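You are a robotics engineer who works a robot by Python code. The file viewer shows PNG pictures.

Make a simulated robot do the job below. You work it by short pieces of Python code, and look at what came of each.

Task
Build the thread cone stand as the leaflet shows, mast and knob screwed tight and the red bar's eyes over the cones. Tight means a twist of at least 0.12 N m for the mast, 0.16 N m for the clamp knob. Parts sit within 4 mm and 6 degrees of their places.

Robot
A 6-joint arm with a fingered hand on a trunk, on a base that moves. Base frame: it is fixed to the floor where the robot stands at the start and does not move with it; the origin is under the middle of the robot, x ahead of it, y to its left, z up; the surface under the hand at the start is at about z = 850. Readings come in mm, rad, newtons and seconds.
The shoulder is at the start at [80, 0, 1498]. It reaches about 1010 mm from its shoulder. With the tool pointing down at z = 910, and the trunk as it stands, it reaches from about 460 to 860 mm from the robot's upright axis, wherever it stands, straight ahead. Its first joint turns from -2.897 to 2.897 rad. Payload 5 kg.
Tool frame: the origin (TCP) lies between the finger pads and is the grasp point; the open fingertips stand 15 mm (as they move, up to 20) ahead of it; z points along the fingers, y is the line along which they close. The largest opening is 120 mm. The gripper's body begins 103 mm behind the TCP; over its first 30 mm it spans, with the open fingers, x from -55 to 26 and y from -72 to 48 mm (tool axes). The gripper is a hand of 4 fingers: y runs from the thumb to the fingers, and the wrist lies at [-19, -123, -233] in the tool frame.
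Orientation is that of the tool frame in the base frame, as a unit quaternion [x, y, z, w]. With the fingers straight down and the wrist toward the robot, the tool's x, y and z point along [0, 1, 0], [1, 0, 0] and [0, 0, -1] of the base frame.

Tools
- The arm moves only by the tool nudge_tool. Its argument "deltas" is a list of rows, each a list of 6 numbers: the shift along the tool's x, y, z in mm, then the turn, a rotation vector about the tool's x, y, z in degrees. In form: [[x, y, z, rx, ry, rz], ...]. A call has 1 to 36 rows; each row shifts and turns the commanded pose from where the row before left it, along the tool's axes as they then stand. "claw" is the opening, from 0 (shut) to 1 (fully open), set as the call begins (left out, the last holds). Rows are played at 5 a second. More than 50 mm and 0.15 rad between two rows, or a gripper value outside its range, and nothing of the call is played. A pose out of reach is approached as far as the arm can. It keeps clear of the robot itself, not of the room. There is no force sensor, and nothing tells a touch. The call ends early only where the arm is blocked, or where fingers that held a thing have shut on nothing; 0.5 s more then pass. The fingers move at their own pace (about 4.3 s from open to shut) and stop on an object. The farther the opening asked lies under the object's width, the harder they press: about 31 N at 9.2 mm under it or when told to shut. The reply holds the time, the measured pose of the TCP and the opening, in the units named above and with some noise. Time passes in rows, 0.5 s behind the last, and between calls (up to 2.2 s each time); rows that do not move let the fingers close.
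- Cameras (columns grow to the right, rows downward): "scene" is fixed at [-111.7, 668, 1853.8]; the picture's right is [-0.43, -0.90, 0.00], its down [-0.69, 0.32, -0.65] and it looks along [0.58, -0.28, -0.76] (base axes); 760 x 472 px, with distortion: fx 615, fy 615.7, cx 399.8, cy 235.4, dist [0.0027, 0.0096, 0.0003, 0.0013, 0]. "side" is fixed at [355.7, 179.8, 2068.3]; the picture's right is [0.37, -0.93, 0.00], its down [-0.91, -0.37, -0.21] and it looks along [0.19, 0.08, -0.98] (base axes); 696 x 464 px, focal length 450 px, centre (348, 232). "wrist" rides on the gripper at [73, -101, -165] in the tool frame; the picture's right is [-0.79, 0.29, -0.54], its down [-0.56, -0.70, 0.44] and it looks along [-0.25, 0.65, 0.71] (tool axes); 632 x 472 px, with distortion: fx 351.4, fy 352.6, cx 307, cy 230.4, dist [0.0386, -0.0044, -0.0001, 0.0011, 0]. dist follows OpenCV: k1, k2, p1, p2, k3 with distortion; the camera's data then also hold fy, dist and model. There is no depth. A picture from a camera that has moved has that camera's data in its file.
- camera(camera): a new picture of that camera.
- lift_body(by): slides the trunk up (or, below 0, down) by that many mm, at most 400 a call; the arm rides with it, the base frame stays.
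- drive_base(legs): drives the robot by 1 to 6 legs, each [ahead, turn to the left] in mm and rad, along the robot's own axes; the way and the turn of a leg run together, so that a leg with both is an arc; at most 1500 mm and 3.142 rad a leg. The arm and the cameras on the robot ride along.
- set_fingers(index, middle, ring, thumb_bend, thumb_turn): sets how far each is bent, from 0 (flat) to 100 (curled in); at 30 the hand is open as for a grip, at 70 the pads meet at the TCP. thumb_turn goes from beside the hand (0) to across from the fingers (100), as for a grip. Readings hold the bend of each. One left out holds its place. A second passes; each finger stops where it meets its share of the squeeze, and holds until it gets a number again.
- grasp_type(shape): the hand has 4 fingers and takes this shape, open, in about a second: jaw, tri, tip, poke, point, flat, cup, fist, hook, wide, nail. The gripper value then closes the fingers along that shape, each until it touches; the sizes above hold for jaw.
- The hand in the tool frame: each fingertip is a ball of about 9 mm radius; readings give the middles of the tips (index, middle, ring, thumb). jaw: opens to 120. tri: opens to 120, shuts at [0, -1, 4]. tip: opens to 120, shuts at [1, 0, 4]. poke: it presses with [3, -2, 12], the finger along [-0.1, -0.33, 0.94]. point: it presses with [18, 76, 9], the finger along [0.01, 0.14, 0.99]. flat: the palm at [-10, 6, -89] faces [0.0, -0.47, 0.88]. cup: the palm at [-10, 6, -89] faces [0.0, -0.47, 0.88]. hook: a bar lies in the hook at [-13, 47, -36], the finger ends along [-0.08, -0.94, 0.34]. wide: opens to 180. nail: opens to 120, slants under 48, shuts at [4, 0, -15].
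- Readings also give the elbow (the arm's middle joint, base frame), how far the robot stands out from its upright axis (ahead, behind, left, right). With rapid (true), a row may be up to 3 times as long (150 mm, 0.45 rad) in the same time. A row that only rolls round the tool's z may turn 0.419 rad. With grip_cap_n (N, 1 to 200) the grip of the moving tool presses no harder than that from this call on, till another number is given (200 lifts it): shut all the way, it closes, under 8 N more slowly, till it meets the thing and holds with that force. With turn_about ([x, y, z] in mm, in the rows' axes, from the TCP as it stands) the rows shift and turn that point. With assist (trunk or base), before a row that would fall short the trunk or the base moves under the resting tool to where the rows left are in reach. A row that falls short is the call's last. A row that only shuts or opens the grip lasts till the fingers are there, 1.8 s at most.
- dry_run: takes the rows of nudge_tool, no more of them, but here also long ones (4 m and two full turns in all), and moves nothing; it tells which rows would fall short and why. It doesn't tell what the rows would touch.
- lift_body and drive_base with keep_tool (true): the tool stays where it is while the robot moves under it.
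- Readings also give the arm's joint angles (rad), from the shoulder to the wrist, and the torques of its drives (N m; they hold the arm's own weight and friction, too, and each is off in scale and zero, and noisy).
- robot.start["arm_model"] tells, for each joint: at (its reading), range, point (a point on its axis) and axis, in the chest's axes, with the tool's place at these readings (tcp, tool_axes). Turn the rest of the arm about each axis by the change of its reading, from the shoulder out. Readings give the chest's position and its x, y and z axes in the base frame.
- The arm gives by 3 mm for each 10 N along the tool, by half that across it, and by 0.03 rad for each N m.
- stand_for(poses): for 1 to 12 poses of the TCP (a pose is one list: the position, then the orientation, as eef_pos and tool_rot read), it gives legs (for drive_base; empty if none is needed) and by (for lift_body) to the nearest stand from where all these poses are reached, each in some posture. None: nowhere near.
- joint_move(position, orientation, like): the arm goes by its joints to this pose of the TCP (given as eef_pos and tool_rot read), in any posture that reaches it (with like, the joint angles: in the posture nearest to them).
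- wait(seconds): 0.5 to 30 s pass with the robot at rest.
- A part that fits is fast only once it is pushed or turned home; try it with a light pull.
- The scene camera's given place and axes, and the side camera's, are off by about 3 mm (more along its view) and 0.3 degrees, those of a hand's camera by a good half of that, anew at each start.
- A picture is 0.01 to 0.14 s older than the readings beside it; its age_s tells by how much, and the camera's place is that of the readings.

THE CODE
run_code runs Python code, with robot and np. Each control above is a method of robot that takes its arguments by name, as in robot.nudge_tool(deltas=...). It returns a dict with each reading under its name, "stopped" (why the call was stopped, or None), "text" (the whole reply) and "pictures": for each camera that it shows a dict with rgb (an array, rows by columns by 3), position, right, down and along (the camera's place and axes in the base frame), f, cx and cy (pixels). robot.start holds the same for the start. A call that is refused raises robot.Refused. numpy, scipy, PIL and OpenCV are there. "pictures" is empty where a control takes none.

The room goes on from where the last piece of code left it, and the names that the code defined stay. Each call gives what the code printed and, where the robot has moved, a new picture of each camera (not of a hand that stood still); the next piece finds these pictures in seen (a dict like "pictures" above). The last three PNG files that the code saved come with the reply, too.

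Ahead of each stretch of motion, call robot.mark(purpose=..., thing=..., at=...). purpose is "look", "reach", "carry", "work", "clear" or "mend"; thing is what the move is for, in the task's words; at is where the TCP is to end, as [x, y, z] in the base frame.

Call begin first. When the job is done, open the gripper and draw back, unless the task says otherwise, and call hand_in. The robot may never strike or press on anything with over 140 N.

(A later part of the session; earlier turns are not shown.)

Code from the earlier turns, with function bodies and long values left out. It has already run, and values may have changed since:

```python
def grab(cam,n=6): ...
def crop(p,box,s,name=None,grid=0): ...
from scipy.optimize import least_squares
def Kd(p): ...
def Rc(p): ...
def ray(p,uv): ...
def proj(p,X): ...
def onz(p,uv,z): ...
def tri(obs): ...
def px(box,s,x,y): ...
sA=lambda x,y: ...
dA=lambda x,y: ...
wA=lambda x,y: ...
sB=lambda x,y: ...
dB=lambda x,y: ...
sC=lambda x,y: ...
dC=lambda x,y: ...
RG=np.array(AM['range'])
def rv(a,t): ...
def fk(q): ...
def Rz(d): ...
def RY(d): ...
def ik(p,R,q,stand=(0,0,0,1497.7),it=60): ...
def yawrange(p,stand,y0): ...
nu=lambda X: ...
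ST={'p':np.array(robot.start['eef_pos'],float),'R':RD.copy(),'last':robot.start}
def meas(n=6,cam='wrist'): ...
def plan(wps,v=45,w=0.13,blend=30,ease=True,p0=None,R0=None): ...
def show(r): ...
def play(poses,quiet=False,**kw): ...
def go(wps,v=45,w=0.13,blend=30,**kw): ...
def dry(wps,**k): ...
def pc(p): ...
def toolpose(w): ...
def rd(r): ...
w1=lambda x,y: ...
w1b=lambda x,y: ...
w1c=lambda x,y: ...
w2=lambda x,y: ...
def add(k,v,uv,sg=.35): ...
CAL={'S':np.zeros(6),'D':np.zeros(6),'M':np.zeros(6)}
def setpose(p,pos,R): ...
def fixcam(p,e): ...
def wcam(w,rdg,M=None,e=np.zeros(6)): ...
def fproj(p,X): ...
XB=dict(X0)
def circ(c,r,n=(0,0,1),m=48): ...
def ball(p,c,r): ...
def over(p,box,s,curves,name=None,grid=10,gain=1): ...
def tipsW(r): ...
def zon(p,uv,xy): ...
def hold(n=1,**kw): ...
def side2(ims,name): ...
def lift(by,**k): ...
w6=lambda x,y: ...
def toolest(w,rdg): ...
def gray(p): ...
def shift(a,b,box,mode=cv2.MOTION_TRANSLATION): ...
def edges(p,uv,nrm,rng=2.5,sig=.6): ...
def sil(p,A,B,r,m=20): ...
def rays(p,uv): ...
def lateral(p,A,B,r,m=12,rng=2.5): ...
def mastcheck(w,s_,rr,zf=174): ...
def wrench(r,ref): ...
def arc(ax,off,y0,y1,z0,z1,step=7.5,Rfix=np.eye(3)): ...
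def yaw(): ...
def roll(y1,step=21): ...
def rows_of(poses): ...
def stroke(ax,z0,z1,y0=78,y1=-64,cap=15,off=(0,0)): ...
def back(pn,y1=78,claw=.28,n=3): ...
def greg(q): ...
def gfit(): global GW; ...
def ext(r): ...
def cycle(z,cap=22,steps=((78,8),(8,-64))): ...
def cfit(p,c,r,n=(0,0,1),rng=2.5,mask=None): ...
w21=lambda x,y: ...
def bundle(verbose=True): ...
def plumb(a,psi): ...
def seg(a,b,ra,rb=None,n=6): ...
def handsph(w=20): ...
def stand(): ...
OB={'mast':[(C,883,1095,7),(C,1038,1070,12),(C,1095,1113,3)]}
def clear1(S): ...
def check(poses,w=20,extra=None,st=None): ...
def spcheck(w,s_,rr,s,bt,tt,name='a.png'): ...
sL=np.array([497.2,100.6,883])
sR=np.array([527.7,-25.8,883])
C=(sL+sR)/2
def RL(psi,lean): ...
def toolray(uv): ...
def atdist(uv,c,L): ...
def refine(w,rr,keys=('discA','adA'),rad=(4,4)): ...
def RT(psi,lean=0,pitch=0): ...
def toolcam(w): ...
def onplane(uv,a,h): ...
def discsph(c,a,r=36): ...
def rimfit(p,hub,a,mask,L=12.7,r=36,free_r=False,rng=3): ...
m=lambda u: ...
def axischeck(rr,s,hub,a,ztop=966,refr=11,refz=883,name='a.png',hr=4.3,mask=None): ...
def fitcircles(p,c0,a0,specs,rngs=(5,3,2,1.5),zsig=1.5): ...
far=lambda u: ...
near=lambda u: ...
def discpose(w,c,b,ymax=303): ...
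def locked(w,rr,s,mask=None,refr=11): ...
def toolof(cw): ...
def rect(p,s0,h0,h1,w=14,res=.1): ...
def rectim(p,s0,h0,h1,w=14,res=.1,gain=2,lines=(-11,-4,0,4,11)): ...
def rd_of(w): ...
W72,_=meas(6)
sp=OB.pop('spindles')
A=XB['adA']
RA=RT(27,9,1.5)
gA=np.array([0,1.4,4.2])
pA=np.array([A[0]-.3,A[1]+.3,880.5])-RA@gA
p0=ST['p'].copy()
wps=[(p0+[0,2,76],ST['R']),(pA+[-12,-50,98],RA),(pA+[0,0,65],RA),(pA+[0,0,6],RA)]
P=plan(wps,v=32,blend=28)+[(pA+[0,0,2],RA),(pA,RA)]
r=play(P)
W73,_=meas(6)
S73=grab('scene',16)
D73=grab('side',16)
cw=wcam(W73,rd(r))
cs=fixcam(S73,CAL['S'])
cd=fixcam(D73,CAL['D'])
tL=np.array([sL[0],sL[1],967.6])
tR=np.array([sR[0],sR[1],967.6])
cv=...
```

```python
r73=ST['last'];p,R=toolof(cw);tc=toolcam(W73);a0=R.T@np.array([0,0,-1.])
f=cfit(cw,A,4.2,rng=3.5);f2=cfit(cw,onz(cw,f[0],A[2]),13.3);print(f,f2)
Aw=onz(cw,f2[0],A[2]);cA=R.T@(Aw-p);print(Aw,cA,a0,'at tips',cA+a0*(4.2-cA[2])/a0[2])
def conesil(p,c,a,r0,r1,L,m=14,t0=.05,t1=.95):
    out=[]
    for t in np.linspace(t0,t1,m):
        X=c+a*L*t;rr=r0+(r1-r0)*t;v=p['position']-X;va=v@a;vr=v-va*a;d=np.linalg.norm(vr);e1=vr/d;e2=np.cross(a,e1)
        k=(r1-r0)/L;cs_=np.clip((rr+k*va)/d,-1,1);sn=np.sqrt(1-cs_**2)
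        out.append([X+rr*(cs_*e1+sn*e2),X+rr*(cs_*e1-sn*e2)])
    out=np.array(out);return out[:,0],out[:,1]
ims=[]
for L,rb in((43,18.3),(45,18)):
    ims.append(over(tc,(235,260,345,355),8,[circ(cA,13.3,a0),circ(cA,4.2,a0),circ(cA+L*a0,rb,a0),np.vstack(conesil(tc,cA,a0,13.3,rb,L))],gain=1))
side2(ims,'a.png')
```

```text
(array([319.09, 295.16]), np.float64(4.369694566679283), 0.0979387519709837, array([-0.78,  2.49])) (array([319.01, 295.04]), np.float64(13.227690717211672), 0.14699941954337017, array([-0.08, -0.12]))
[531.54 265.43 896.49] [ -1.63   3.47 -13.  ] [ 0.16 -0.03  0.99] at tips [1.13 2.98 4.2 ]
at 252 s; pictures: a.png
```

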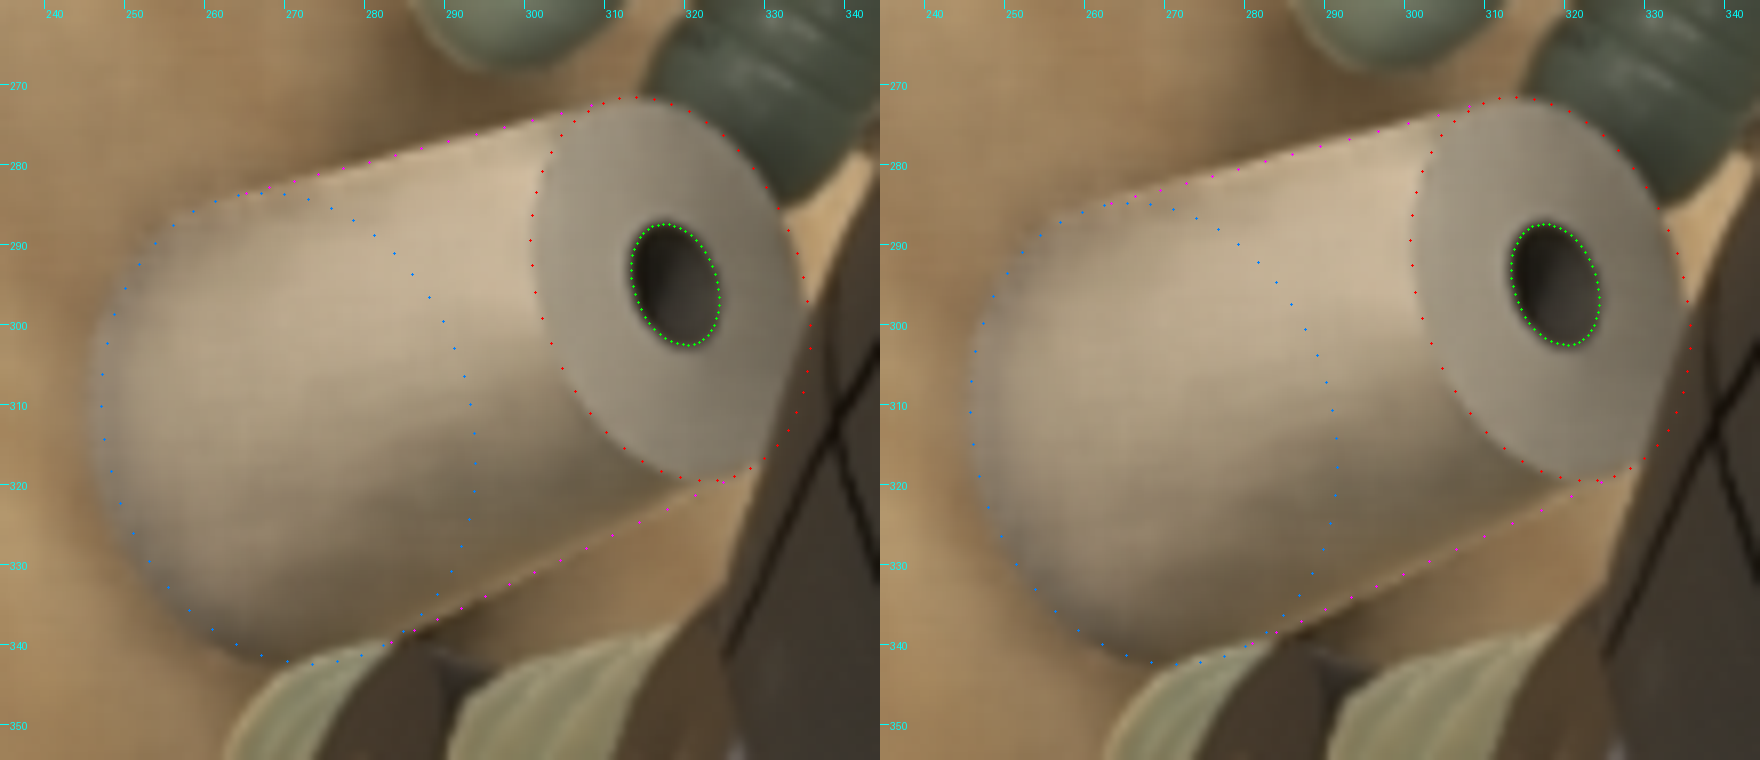

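```python
p1=ST['p']+ST['R']@[.6,1.1,0];p1[2]=ST['p'][2]+1
r=play([(p1,ST['R'])]*2+[(p1,ST['R'])]*3,claw=0,grip_cap_n=10);print(ext(r))
def conefit(p,c0,a0,r0,r1,L,hr,mask=None,rngs=(4,2.5,1.5),zsig=1.5,topw=1,extra=()):
    a0=a0/np.linalg.norm(a0);e1=np.cross(a0,[0,1,0]);e1/=np.linalg.norm(e1);e2=np.cross(a0,e1);x=np.zeros(5)
    def ca(x):
        b=a0+e1*x[3]/50+e2*x[4]/50;return c0+x[:3],b/np.linalg.norm(b)
    def cur(x):
        c,b=ca(x);s1,s2=conesil(p,c,b,r0,r1,L)
        v=p['position']-c;f1=v-(v@b)*b;f1/=np.linalg.norm(f1);f2=np.cross(b,f1);t=np.linspace(-1.4,1.4,24)
        return [circ(c,hr,b,30),circ(c,r0,b,40),c+L*b+r1*(np.outer(np.cos(t),f1)+np.outer(np.sin(t),f2)),s1,s2]
    for rg in rngs:
        E=[]
        for k,X in enumerate(cur(x)):
            u=fproj(p,X);t=np.gradient(u,axis=0);nr=np.c_[t[:,1],-t[:,0]];nr/=np.linalg.norm(nr,axis=1)[:,None]
            e,st=edges(p,u,nr,min(rg,2.6) if k==0 else rg);ok=st>.25
            if mask is not None: ok&=mask(u)
            E.append((e,nr,ok))
        s=least_squares(lambda x:np.concatenate([((fproj(p,X)-e)*nr).sum(1)[ok] for X,(e,nr,ok) in zip(cur(x),E)]+[[x[:3]@a0/zsig]]),x,loss='cauchy',f_scale=.4);x=s.x
    return ca(x)+(float(np.median(np.abs(s.fun))),cur(x))
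def adpose(w,c,a,**k):
    tc=toolcam(w);c,a,e,cv=conefit(tc,c,a,13.25,18.2,45,4.37,**k);print('top',c,'axis',a.round(3).tolist(),'foot',c+45*a,round(e,2))
    return c,a,over(tc,(230,255,350,365),6,cv,gain=1.2)
_,_,i0=adpose(W73,cA,a0,zsig=.3)
W74,_=meas(6);cA1,aA1,i1=adpose(W74,cA+[-1,-1.5,1],a0,zsig=.7);side2([i0,i1],'a.png')
```

```text
t 253.2 stop None pos [532.2, 265.3, 884.0] err [ 0.36 -2.05 -1.61] rerr [ 0.09 -0.23  0.24] w 24.1
  tips [[11.9, 17.7, 5.2], [-11.0, 21.1, 4.1], [-33.0, -8.0, -65.9], [-0.1, -24.6, 4.3]] bend [64.0, 62.0, 95.0, 61.0, 100.0]
  q [-0.595, 0.051, 0.0, 1.822, -0.213, -1.215, 0.07] tq [0.06, 13.56, 0.65, 10.6, 0.09, 1.38, 0.29] chest [0.5, 0.3, 1453.6] elbow [129.5, 30.2, 1049.8]
[0.07 0.04 0.62 0.01 0.03 0.02]
top [ -1.61   3.42 -13.06] axis [0.164, -0.029, 0.986] foot [ 5.77  2.12 31.31] 0.19
top [ -1.99   0.48 -12.16] axis [0.167, -0.024, 0.986] foot [ 5.53 -0.6  32.2 ] 0.14
at 253 s; pictures: scene, wrist, side, a.png
```

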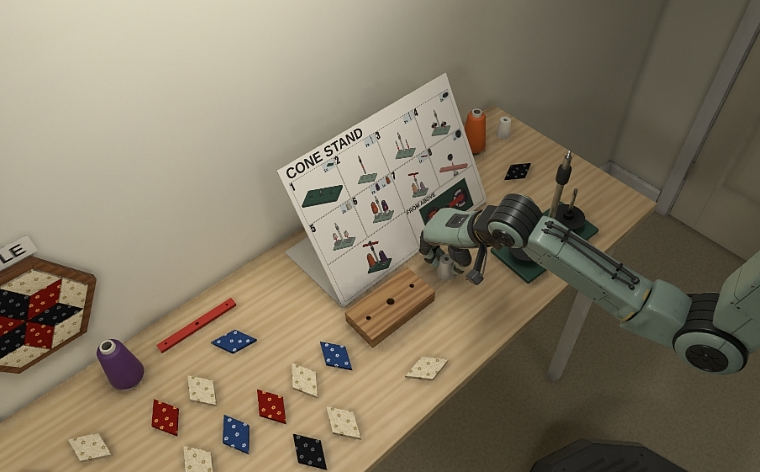

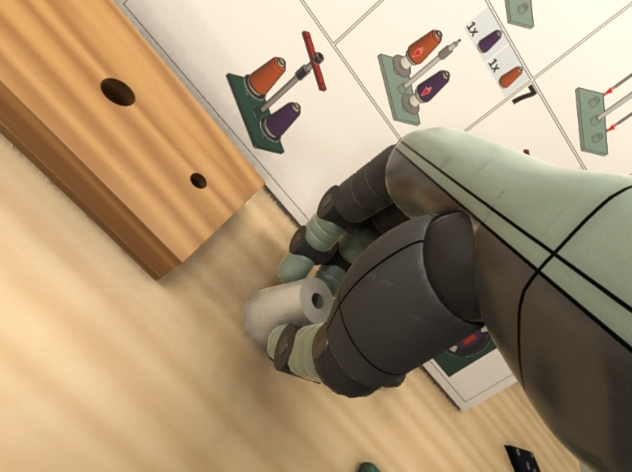

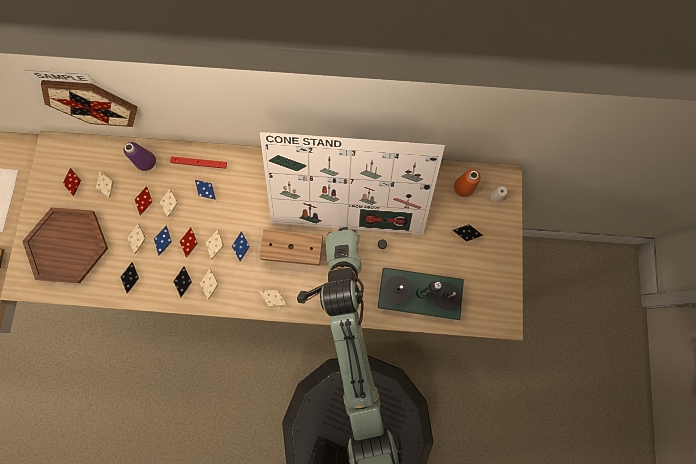

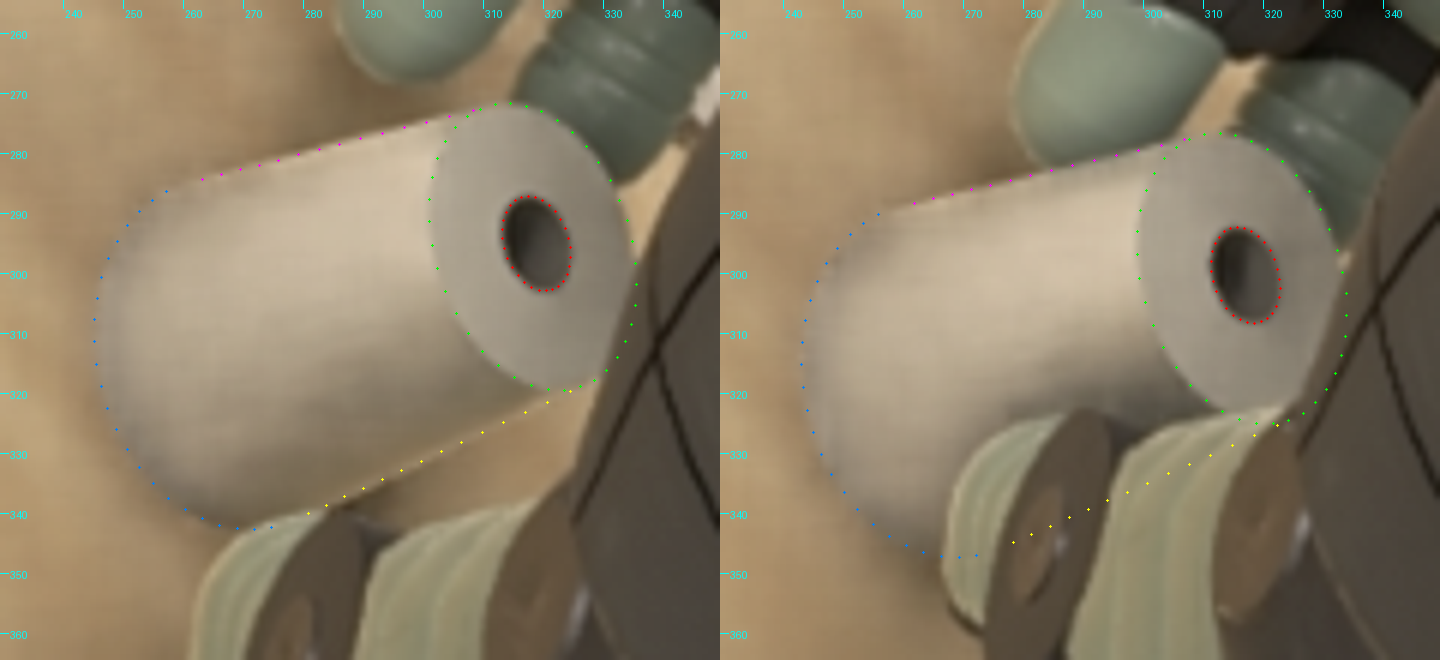

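```python
fA=cA1+45*aA1;Rq=plumb(aA1,27);tLe=tL+[-1.6,-.7,0]
pH=tLe+[0,0,29]-Rq@fA
robot.mark(purpose='carry',thing='first cone adapter',at=(pH-[0,0,100]).round().tolist())
p0=ST['p'].copy()
P=plan([(p0+[0,0,45],ST['R']),(pH+[8,55,6],Rq),(pH,Rq)],v=32,blend=35)+[(pH,Rq)]
check(P,w=24,extra=seg(cA1+13*aA1,cA1+36*aA1,15,19))
r=play(P);print(ext(r))
W75,_=meas(8);S75=grab('scene',24)
cA2,aA2,i1=adpose(W75,cA1,aA1,zsig=.7)
cw=wcam(W75,rd(r));cs=fixcam(S75,CAL['S']);p,R=toolof(cw);ft=p+R@(cA2+45*aA2);print('foot',ft-sL,R@aA2)
cv=[circ(tLe,3),circ(ft,18.2,R@aA2),circ(sL+[0,0,14],11),circ(sL+[0,0,2],36),circ(p+R@cA2,13.25,R@aA2)]
side2([i1,over(cw,(140,280,280,400),6,cv,gain=1.6),over(cs,(505,170,565,265),9,cv,gain=2)],'a.png')
```

```text
n 11 ik 0.0 [-0.2  -0.02  0.    2.38  0.04 -1.67 -0.31] {'mast': (22.1, 9), 'discR': (133.0, 10), 'spindles': (18.6, 9), 'discL': (86.7, 4), 'leaflet': (56.5, 0), 'wall': (243.3, 0)}
t 255.6 stop None pos [494.0, 97.5, 1026.7] err [-1.47 -2.25 -2.57] rerr [ 0.18 -0.02  0.19] w 21.9
  tips [[11.4, 19.4, 4.4], [-12.0, 19.5, 5.9], [-32.9, -6.1, -77.9], [0.2, -20.5, 2.6]] bend [63.0, 63.0, 100.0, 63.0, 100.0]
  q [-0.187, -0.028, 0.0, 2.379, 0.052, -1.662, -0.321] tq [-0.32, 10.81, 0.63, 9.27, 0.47, 1.45, 0.34] chest [0.7, 0.3, 1453.6] elbow [105.7, 4.9, 1045.6]
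[-0.02 -0.4  -0.28  0.09 -0.03  0.1 ]
top [ -1.94   1.99 -12.22] axis [0.159, -0.041, 0.987] foot [ 5.2   0.14 32.17] 0.18
foot [ -2.24  -2.81 111.12] [-0.01 -0.01 -1.  ]
at 256 s; pictures: scene, wrist, side
```

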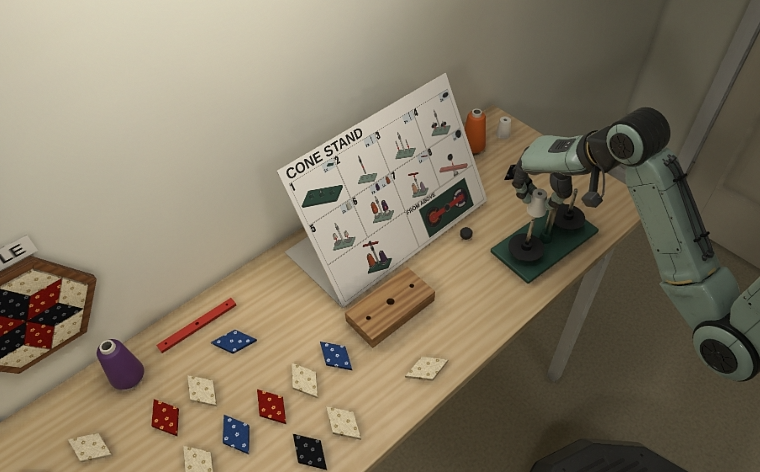

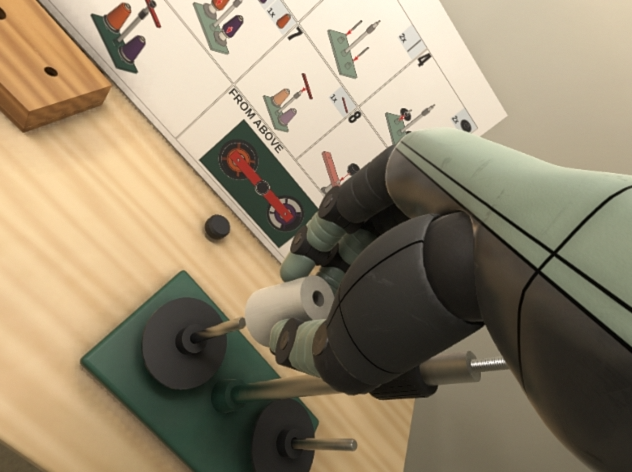

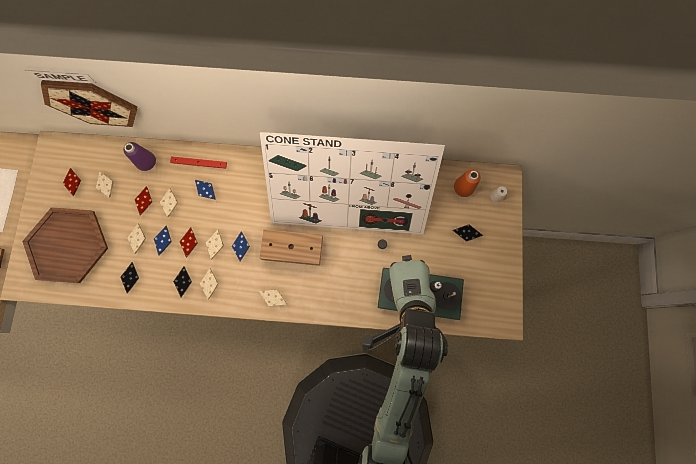

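```python
side2([over(cw,(170,265,345,385),7,cv,gain=1.4),over(cs,(515,180,560,245),13,cv,gain=1.5)],'a.png')
side2([rectim(cw,tLe,-40,110,22,.15,1.4,(-18.2,-4,0,4,18.2)),rectim(cs,tLe,-40,110,22,.15,1.4,(-18.2,-4,0,4,18.2))],'b.png')
```

```text
left of the strip is + [ 0.26  0.97 -0.  ]
left of the strip is + [ 0.68  0.73 -0.  ]
at 256 s; pictures: a.png, b.png
```

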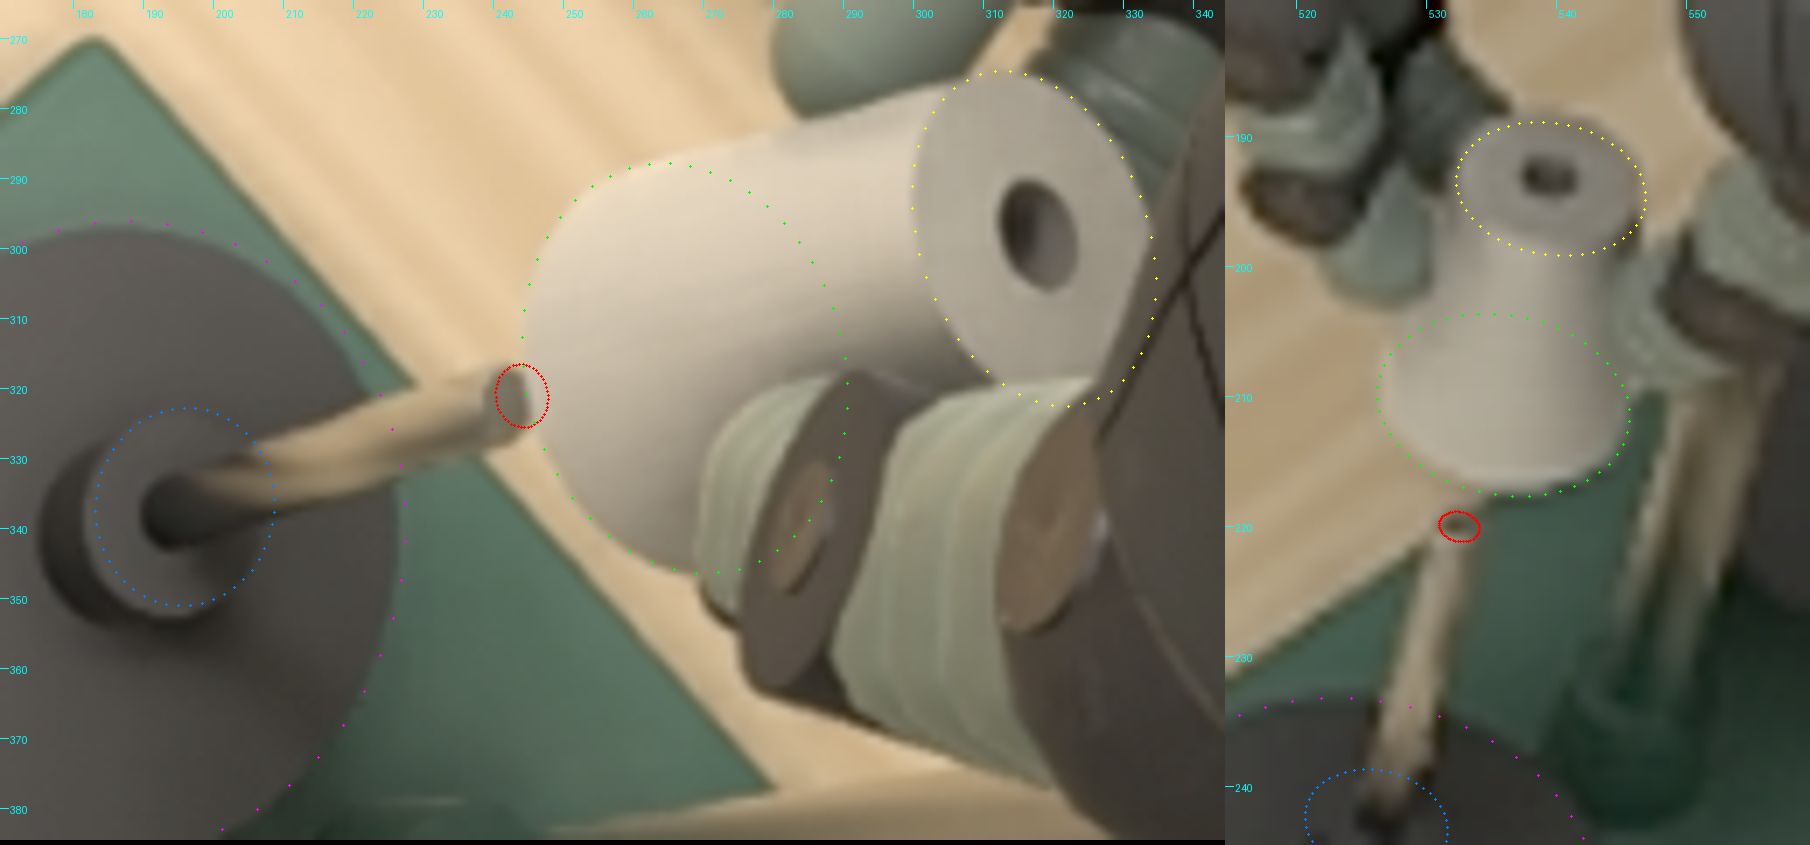

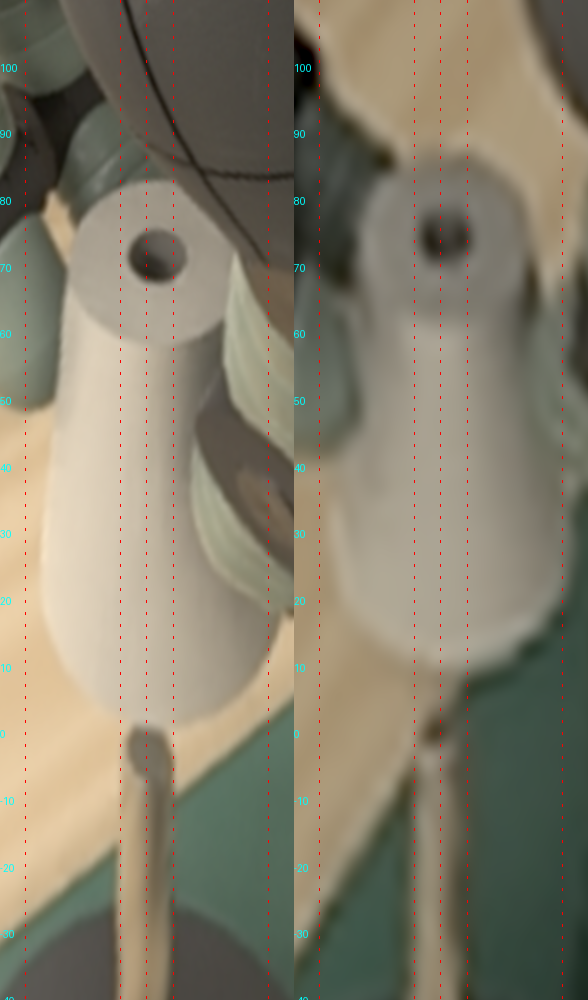

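```python
r75=ST['last']
cw75=wcam(W75,rd(r75));cw75['position']=cw75['position']+[0.1,0.35,1.8]
f=cfit(cw75,sL+[0,0,14],11,rng=3);hubL=onz(cw75,f[0],897);print('hub',hubL,f)
f=cfit(cw75,sL+[0,0,2],36,rng=3);dscL=onz(cw75,f[0],885);print('disc',dscL,f)
p0=ST['p'].copy();R0=ST['R'].copy()
P=plan([(p0+[0,1.3,-24.5],R0)],v=9)
r=play(P);print(ext(r))
W76,_=meas(8);S76=grab('scene',24)
cA2,aA2,i1=adpose(W76,cA2,aA2,zsig=.7)
def lock2(w,r,ref,rad,dz=None,mask=None):
    cw=wcam(w,rd(r))
    if dz is not None: cw['position']=cw['position']+[0,0,ST['p'][2]+dz-r['eef_pos'][2]]
    f=cfit(cw,ref,rad,rng=3,mask=mask);dd=ref-onz(cw,f[0],ref[2]);cw['position']=cw['position']+dd;print('lock',dd,f[1:3]);return cw
cw=lock2(W76,r,hubL,11,-.8);cs=fixcam(S76,CAL['S']);p,R=toolof(cw);ft=p+R@(cA2+45*aA2);print('foot-top',ft-tLe,R@aA2)
cv=[circ(tLe,3),circ(ft,18.2,R@aA2),circ(hubL,11),circ(dscL,36),circ(p+R@cA2,13.25,R@aA2)]
side2([over(cw,(170,265,345,385),5,cv,gain=1.4),over(cs,(515,180,560,245),13,cv,gain=1.5),rectim(cw,tLe,-60,70,22,.15,1.4,(-18.2,-4,0,4,18.2)),rectim(cs,tLe,-60,70,22,.15,1.4,(-18.2,-4,0,4,18.2))][1:],'a.png')
```

```text
hub [496.57 100.62 897.  ] (array([194.69, 337.93]), np.float64(11.186564652080802), 0.1441400181507599, array([-0.63,  0.42]))
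disc [496.38 100.62 885.  ] (array([187.69, 340.51]), np.float64(36.497727345716655), 0.18977478956457622, array([-0.82,  0.54]))
t 256.8 stop None pos [495.5, 98.8, 1003.5] err [ 0.03 -2.25 -1.27] rerr [-0.01  0.1   0.18] w 21.9
  tips [[11.4, 19.4, 4.4], [-12.0, 19.5, 5.9], [-32.9, -6.1, -77.9], [0.2, -20.5, 2.6]] bend [63.0, 63.0, 100.0, 63.0, 100.0]
  q [-0.192, -0.066, 0.0, 2.332, 0.047, -1.58, -0.321] tq [0.17, 9.51, 0.68, 9.86, 0.53, 1.61, 0.29] chest [0.5, 0.2, 1453.6] elbow [91.2, -1.3, 1045.0]
[-0.02  0.04  0.13 -0.03  0.14  0.01]
top [ -2.01   1.83 -12.49] axis [0.157, -0.047, 0.986] foot [ 5.06 -0.3  31.91] 0.19
lock [-1.2   0.13  0.  ] (np.float64(11.214947952303238), 0.09884699601419764)
foot-top [-0.73 -1.06  4.07] [-0.02 -0.02 -1.  ]
left of the strip is + [ 0.27  0.96 -0.  ]
left of the strip is + [ 0.68  0.73 -0.  ]
at 257 s; pictures: scene, wrist, side, a.png
```

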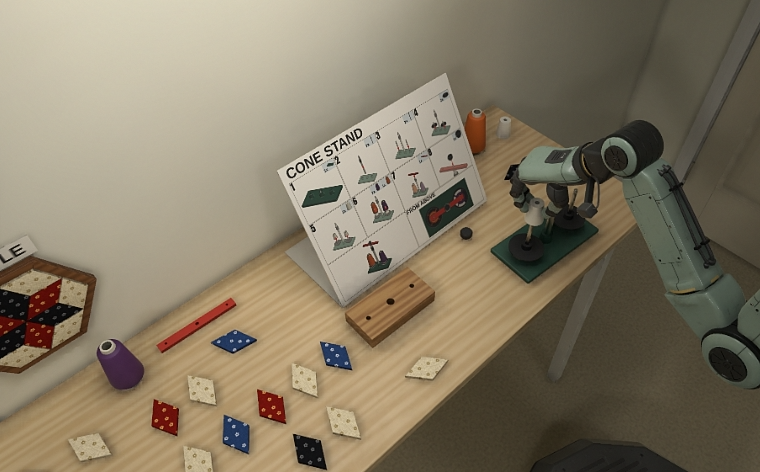

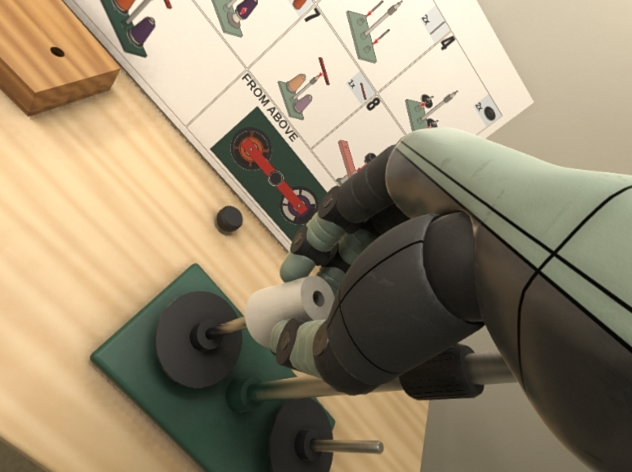

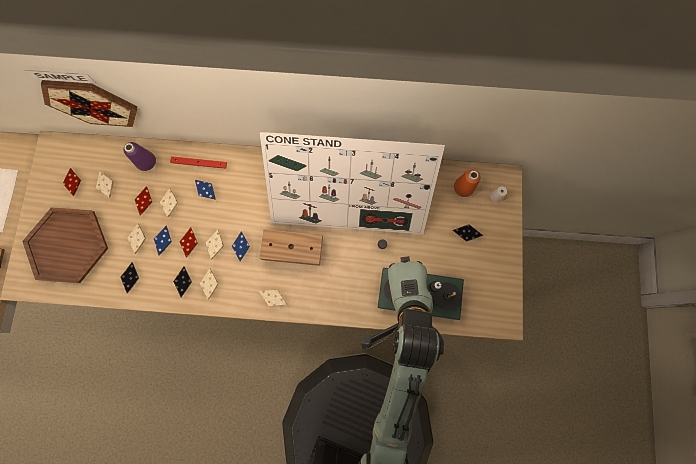

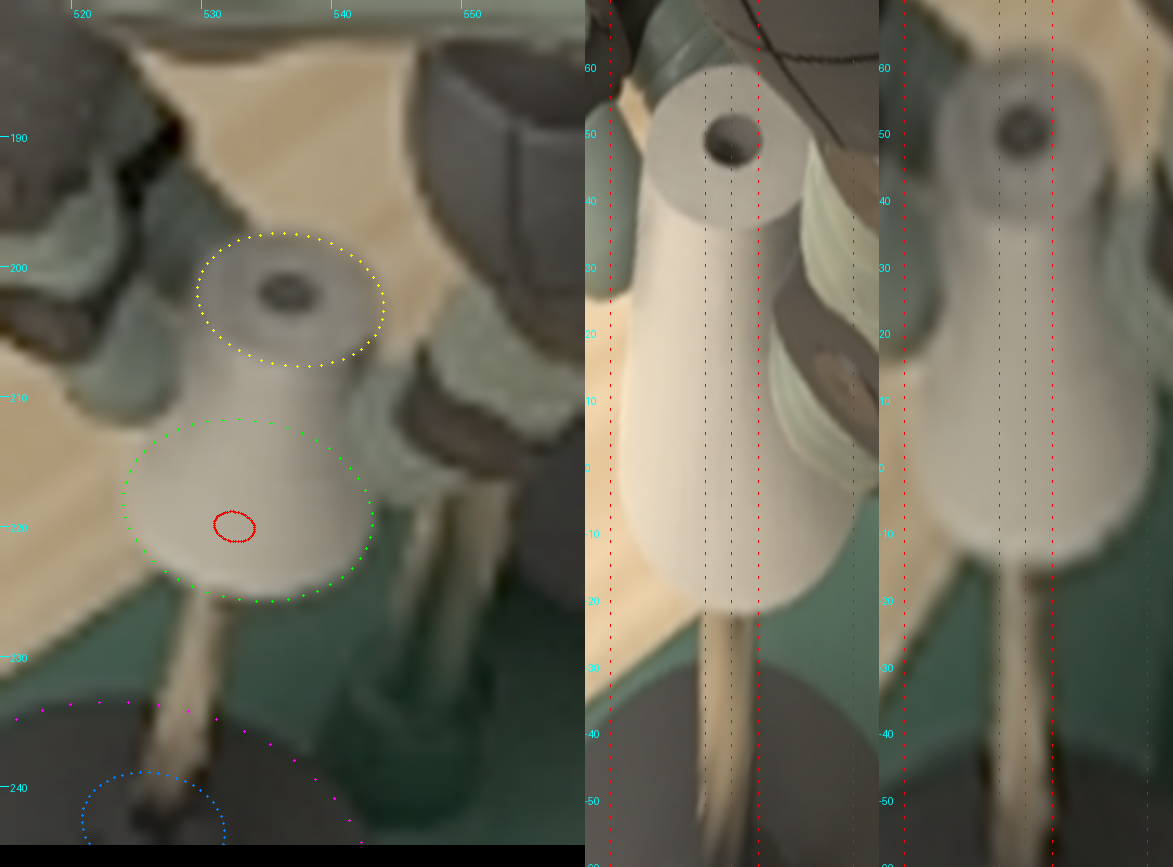

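```python
p0=ST['p'].copy();R0=ST['R'].copy()
r=play([(p0+d,R0) for d in ((.6,1.0,-.6),(.7,1.15,-1.6),(.7,1.15,-2.8),(.7,1.15,-4.2),(.7,1.15,-5.8),(.7,1.15,-7.5))]);e_=ext(r);print(e_)
def adcheck(r,c,a,ref,top,box):
    W,_=meas(6);S=grab('scene',16)
    c,a,i1=adpose(W,c,a,zsig=.7)
    cw=lock2(W,r,ref,11);cs=fixcam(S,CAL['S']);p,R=toolof(cw);ft=p+R@(c+45*a);print('foot-top',ft-top,R@a)
    cv=[circ(top,3),circ(ft,18.2,R@a),circ(ref,11),circ(p+R@c,13.25,R@a)]
    side2([i1,over(cs,box,11,cv,gain=1.5),rectim(cw,top,-60,70,22,.15,1.4,(-18.2,-4,0,4,18.2)),rectim(cs,top,-60,70,22,.15,1.4,(-18.2,-4,0,4,18.2))],'a.png')
    return c,a,W,S
cA2,aA2,W77,S77=adcheck(r,cA2,aA2,hubL,tLe,(515,180,560,245))
```

```text
t 258.3 stop None pos [496.9, 99.8, 998.5] err [ 0.73 -2.4   1.23] rerr [ 0.17 -0.28  0.11] w 22.8
  tips [[11.1, 18.3, 4.2], [-11.9, 19.4, 3.8], [-32.9, -6.1, -77.9], [-1.1, -21.0, 2.5]] bend [64.0, 63.0, 100.0, 62.0, 100.0]
  q [-0.197, -0.072, 0.0, 2.321, 0.044, -1.559, -0.318] tq [-0.42, 6.93, 0.71, 7.03, 0.38, 0.35, 0.29] chest [-0.7, -1.1, 1453.2] elbow [91.9, 4.3, 1046.0]
[ 1.11 -0.14  6.25  0.11 -0.01  0.11]
top [ -3.05   1.44 -13.24] axis [0.193, -0.052, 0.98] foot [ 5.66 -0.89 30.85] 0.15
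lock [-0.42  0.33  0.  ] (np.float64(11.084426352357564), 0.19068733523703796)
foot-top [ 0.71  0.61 -0.47] [-0.03  0.01 -1.  ]
left of the strip is + [ 0.28  0.96 -0.  ]
left of the strip is + [ 0.68  0.73 -0.  ]
at 258 s; pictures: scene, wrist, side, a.png
```

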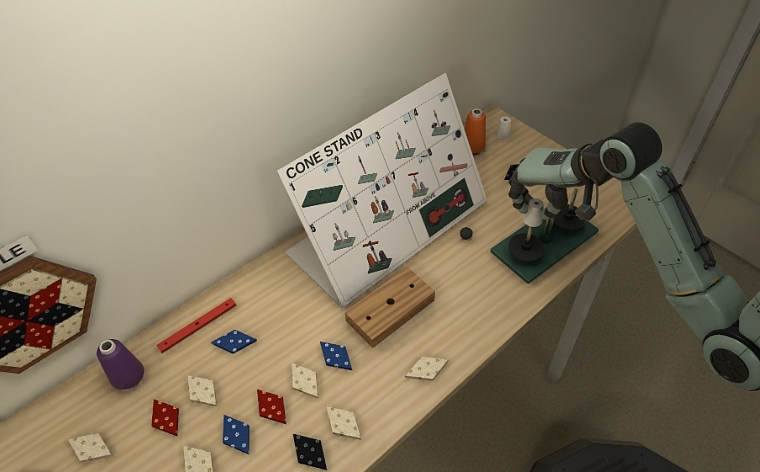

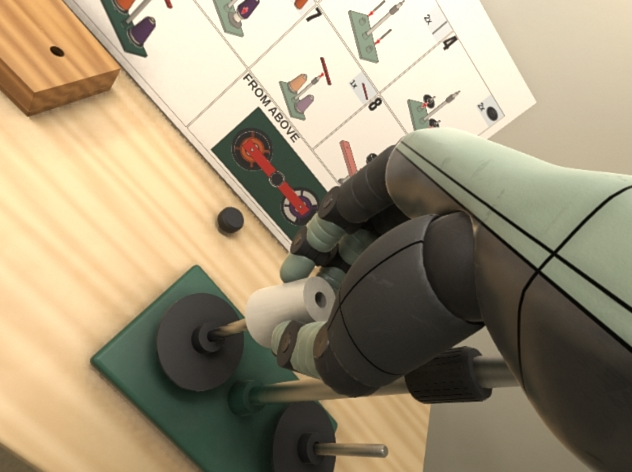

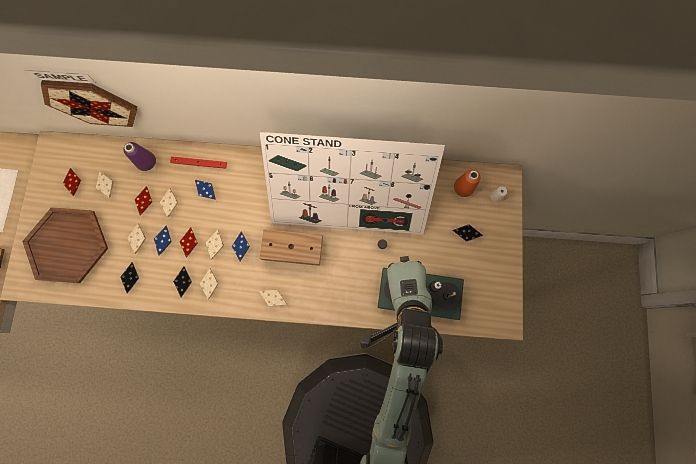

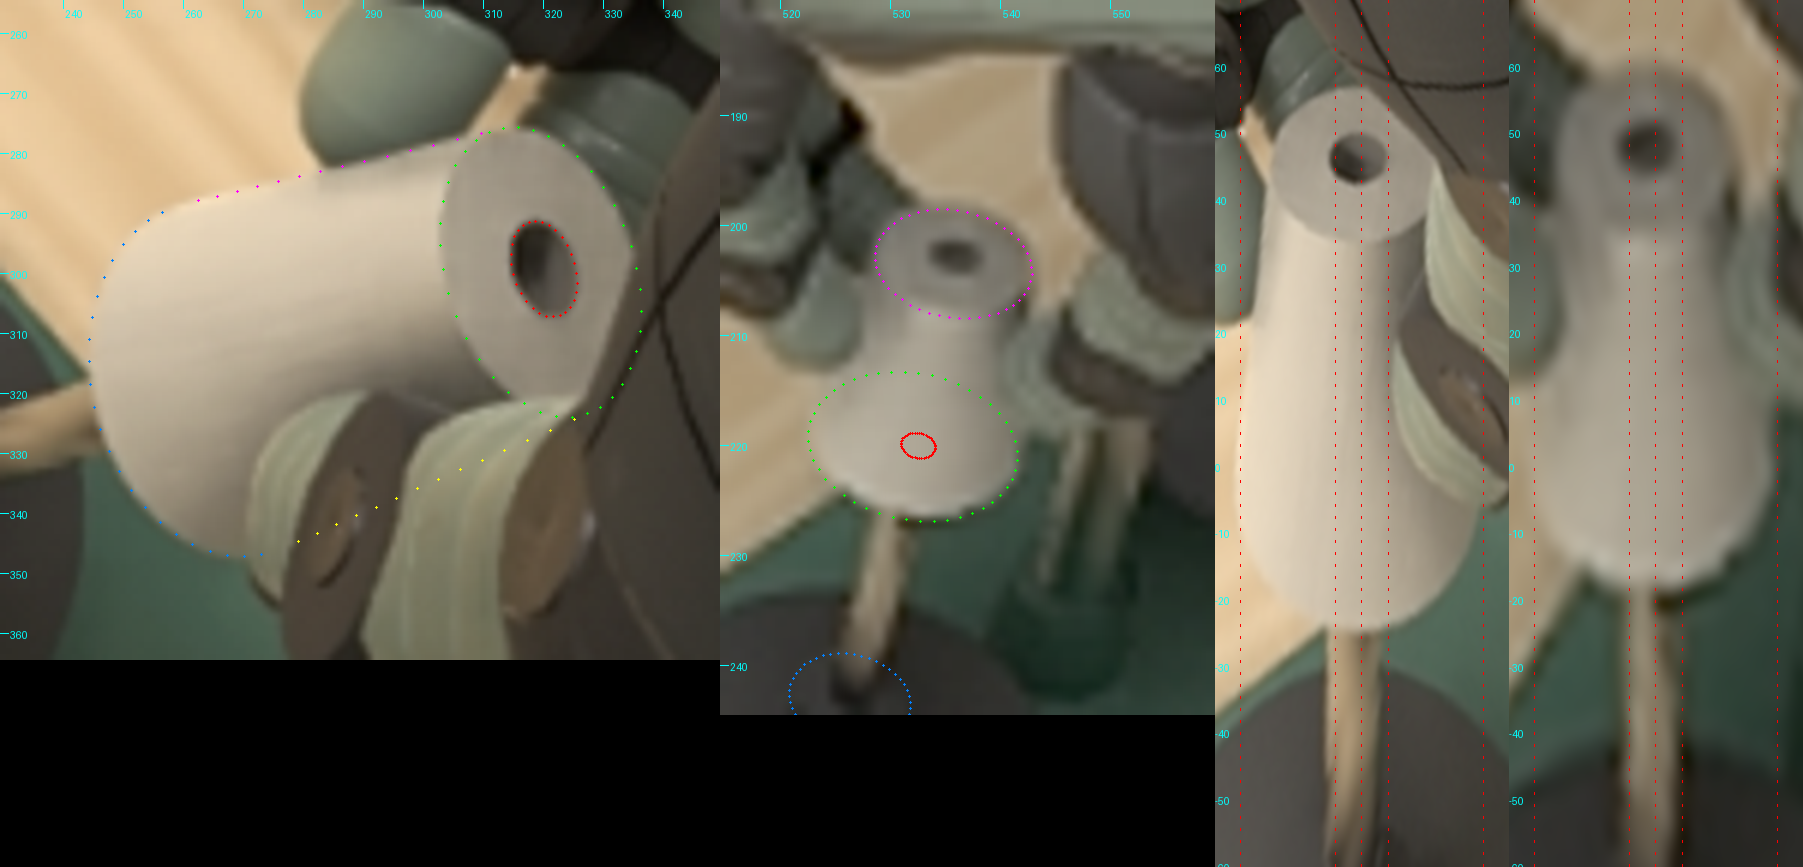

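```python
def drag(foot,d,L,tilt,z0,z1,n):
    p0=ST['p'].copy();R0=ST['R'].copy();F=p0+R0@foot;d=np.array([d[0],d[1],0.]);d/=np.linalg.norm(d);k=np.cross(d,[0,0,1.]);out=[]
    for i in range(1,n+1):
        s=i/n;t=min(1,2*s);R=rv(k,np.radians(tilt)*t)@R0
        out.append((F+d*L*(1-(1-s)**1.3)+[0,0,z0*min(1,i/2)+(z1-z0)*s]-R@foot,R))
    return out
P=drag(cA2+45*aA2,(-1,0),5.5,2,1.5,.8,7);print(P[-1][1]@aA2);check(P,w=22)
r=play(P);print(ext(r))
cA2,aA2,W78,S78=adcheck(r,cA2,aA2,hubL,tLe,(515,180,560,245))
```

```text
[-0.07  0.01 -1.  ]
n 7 ik 0.0 [-0.21 -0.05  0.    2.32  0.04 -1.61 -0.3 ] {'mast': (19.2, 2), 'discR': (132.7, 0), 'spindles': (20.1, 6), 'discL': (85.8, 6), 'leaflet': (180.6, 0), 'wall': (328.4, 0)}
t 259.7 stop None pos [492.5, 99.0, 999.7] err [ 0.73 -3.2   1.66] rerr [ 0.21 -0.68  0.06] w 22.2
  tips [[11.1, 18.3, 4.2], [-11.9, 19.4, 3.8], [-32.9, -6.1, -77.9], [-1.1, -21.0, 2.5]] bend [64.0, 63.0, 100.0, 63.0, 100.0]
  q [-0.194, -0.058, 0.0, 2.321, 0.051, -1.6, -0.312] tq [-0.26, 6.7, 0.65, 7.15, 0.56, -0.01, 0.27] chest [-0.3, -1.1, 1453.1] elbow [95.3, 3.4, 1045.2]
[ 2.9   0.12  5.53  0.05 -0.04  0.03]
top [ -2.83   0.84 -13.52] axis [0.172, -0.021, 0.985] foot [ 4.93 -0.1  30.79] 0.14
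lock [0.41 1.62 0.  ] (np.float64(11.126849556930082), 0.09366363867805441)
foot-top [-2.72  0.89  0.92] [-0.02  0.01 -1.  ]
left of the strip is + [ 0.28  0.96 -0.  ]
left of the strip is + [ 0.68  0.73 -0.  ]
at 260 s; pictures: scene, wrist, side, a.png
```

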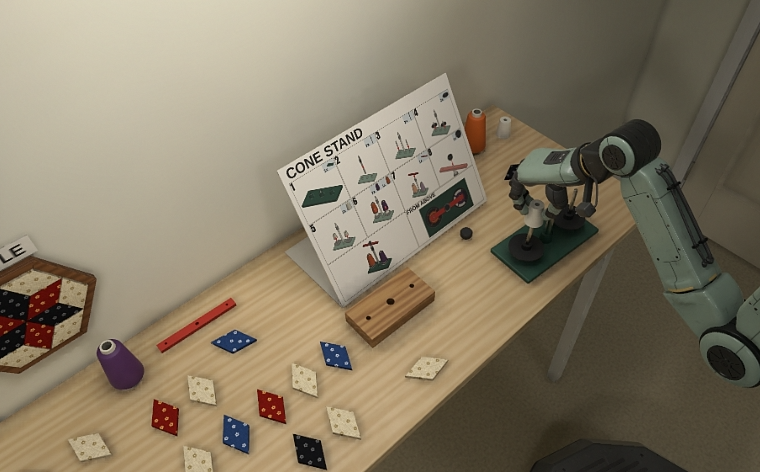

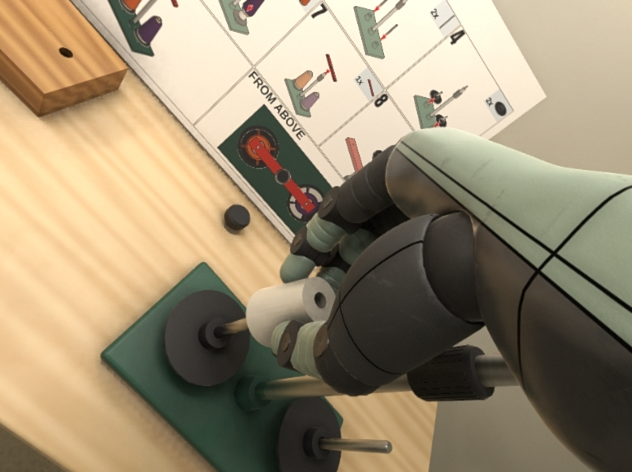

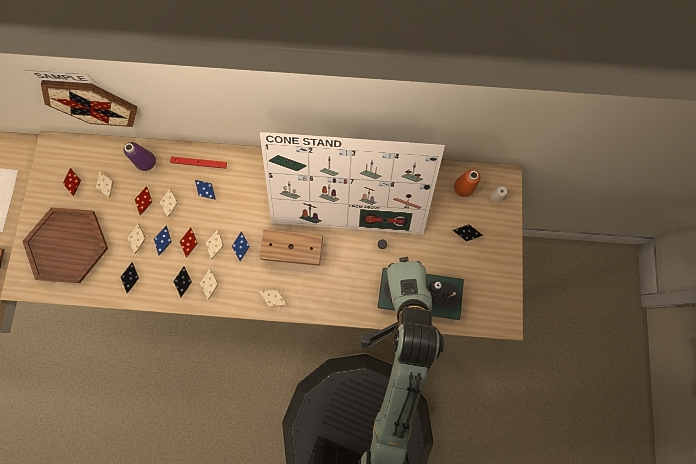

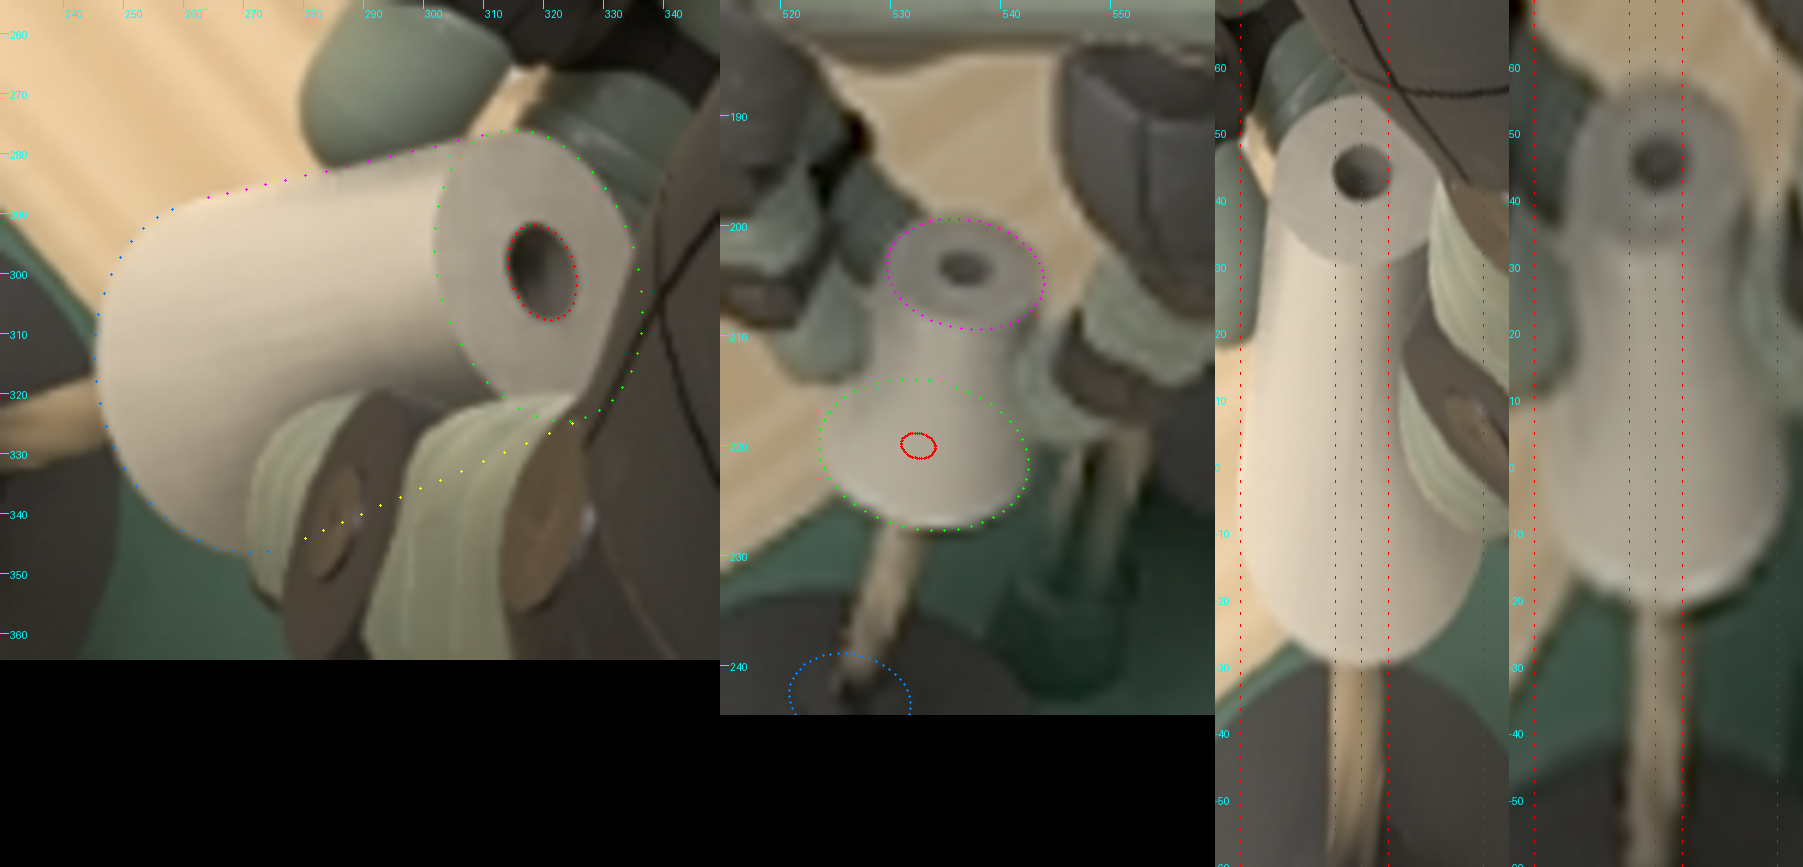

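```python
P=drag(cA2+45*aA2,(-1,.25),1.0,0,.4,1.4,3)
r=play(P);print(ext(r))
cA2,aA2,W79,S79=adcheck(r,cA2,aA2,hubL,tLe,(515,180,560,245))
```

```text
t 260.8 stop None pos [490.1, 101.3, 998.5] err [-0.7  -1.15 -0.94] rerr [ 0.28 -0.32  0.14] w 21.5
  tips [[11.1, 18.3, 4.2], [-11.9, 19.4, 3.8], [-32.9, -6.1, -77.9], [0.4, -21.3, 3.0]] bend [64.0, 63.0, 100.0, 63.0, 100.0]
  q [-0.197, -0.061, 0.0, 2.323, 0.049, -1.604, -0.311] tq [-0.39, 9.63, 0.66, 10.02, 0.47, 1.47, 0.34] chest [0.2, -1.0, 1453.8] elbow [93.4, 1.0, 1043.5]
[ 0.67 -0.28 -0.42  0.08  0.14  0.13]
top [ -1.54   0.17 -13.46] axis [0.135, -0.009, 0.991] foot [ 4.55 -0.26 31.12] 0.14
lock [-0.28 -0.01  0.  ] (np.float64(11.1269816137491), 0.10402939829061168)
foot-top [-5.96  1.09 -0.55] [-0.   -0.02 -1.  ]
left of the strip is + [ 0.28  0.96 -0.  ]
left of the strip is + [ 0.68  0.73 -0.  ]
at 261 s; pictures: scene, wrist, side, a.png
```

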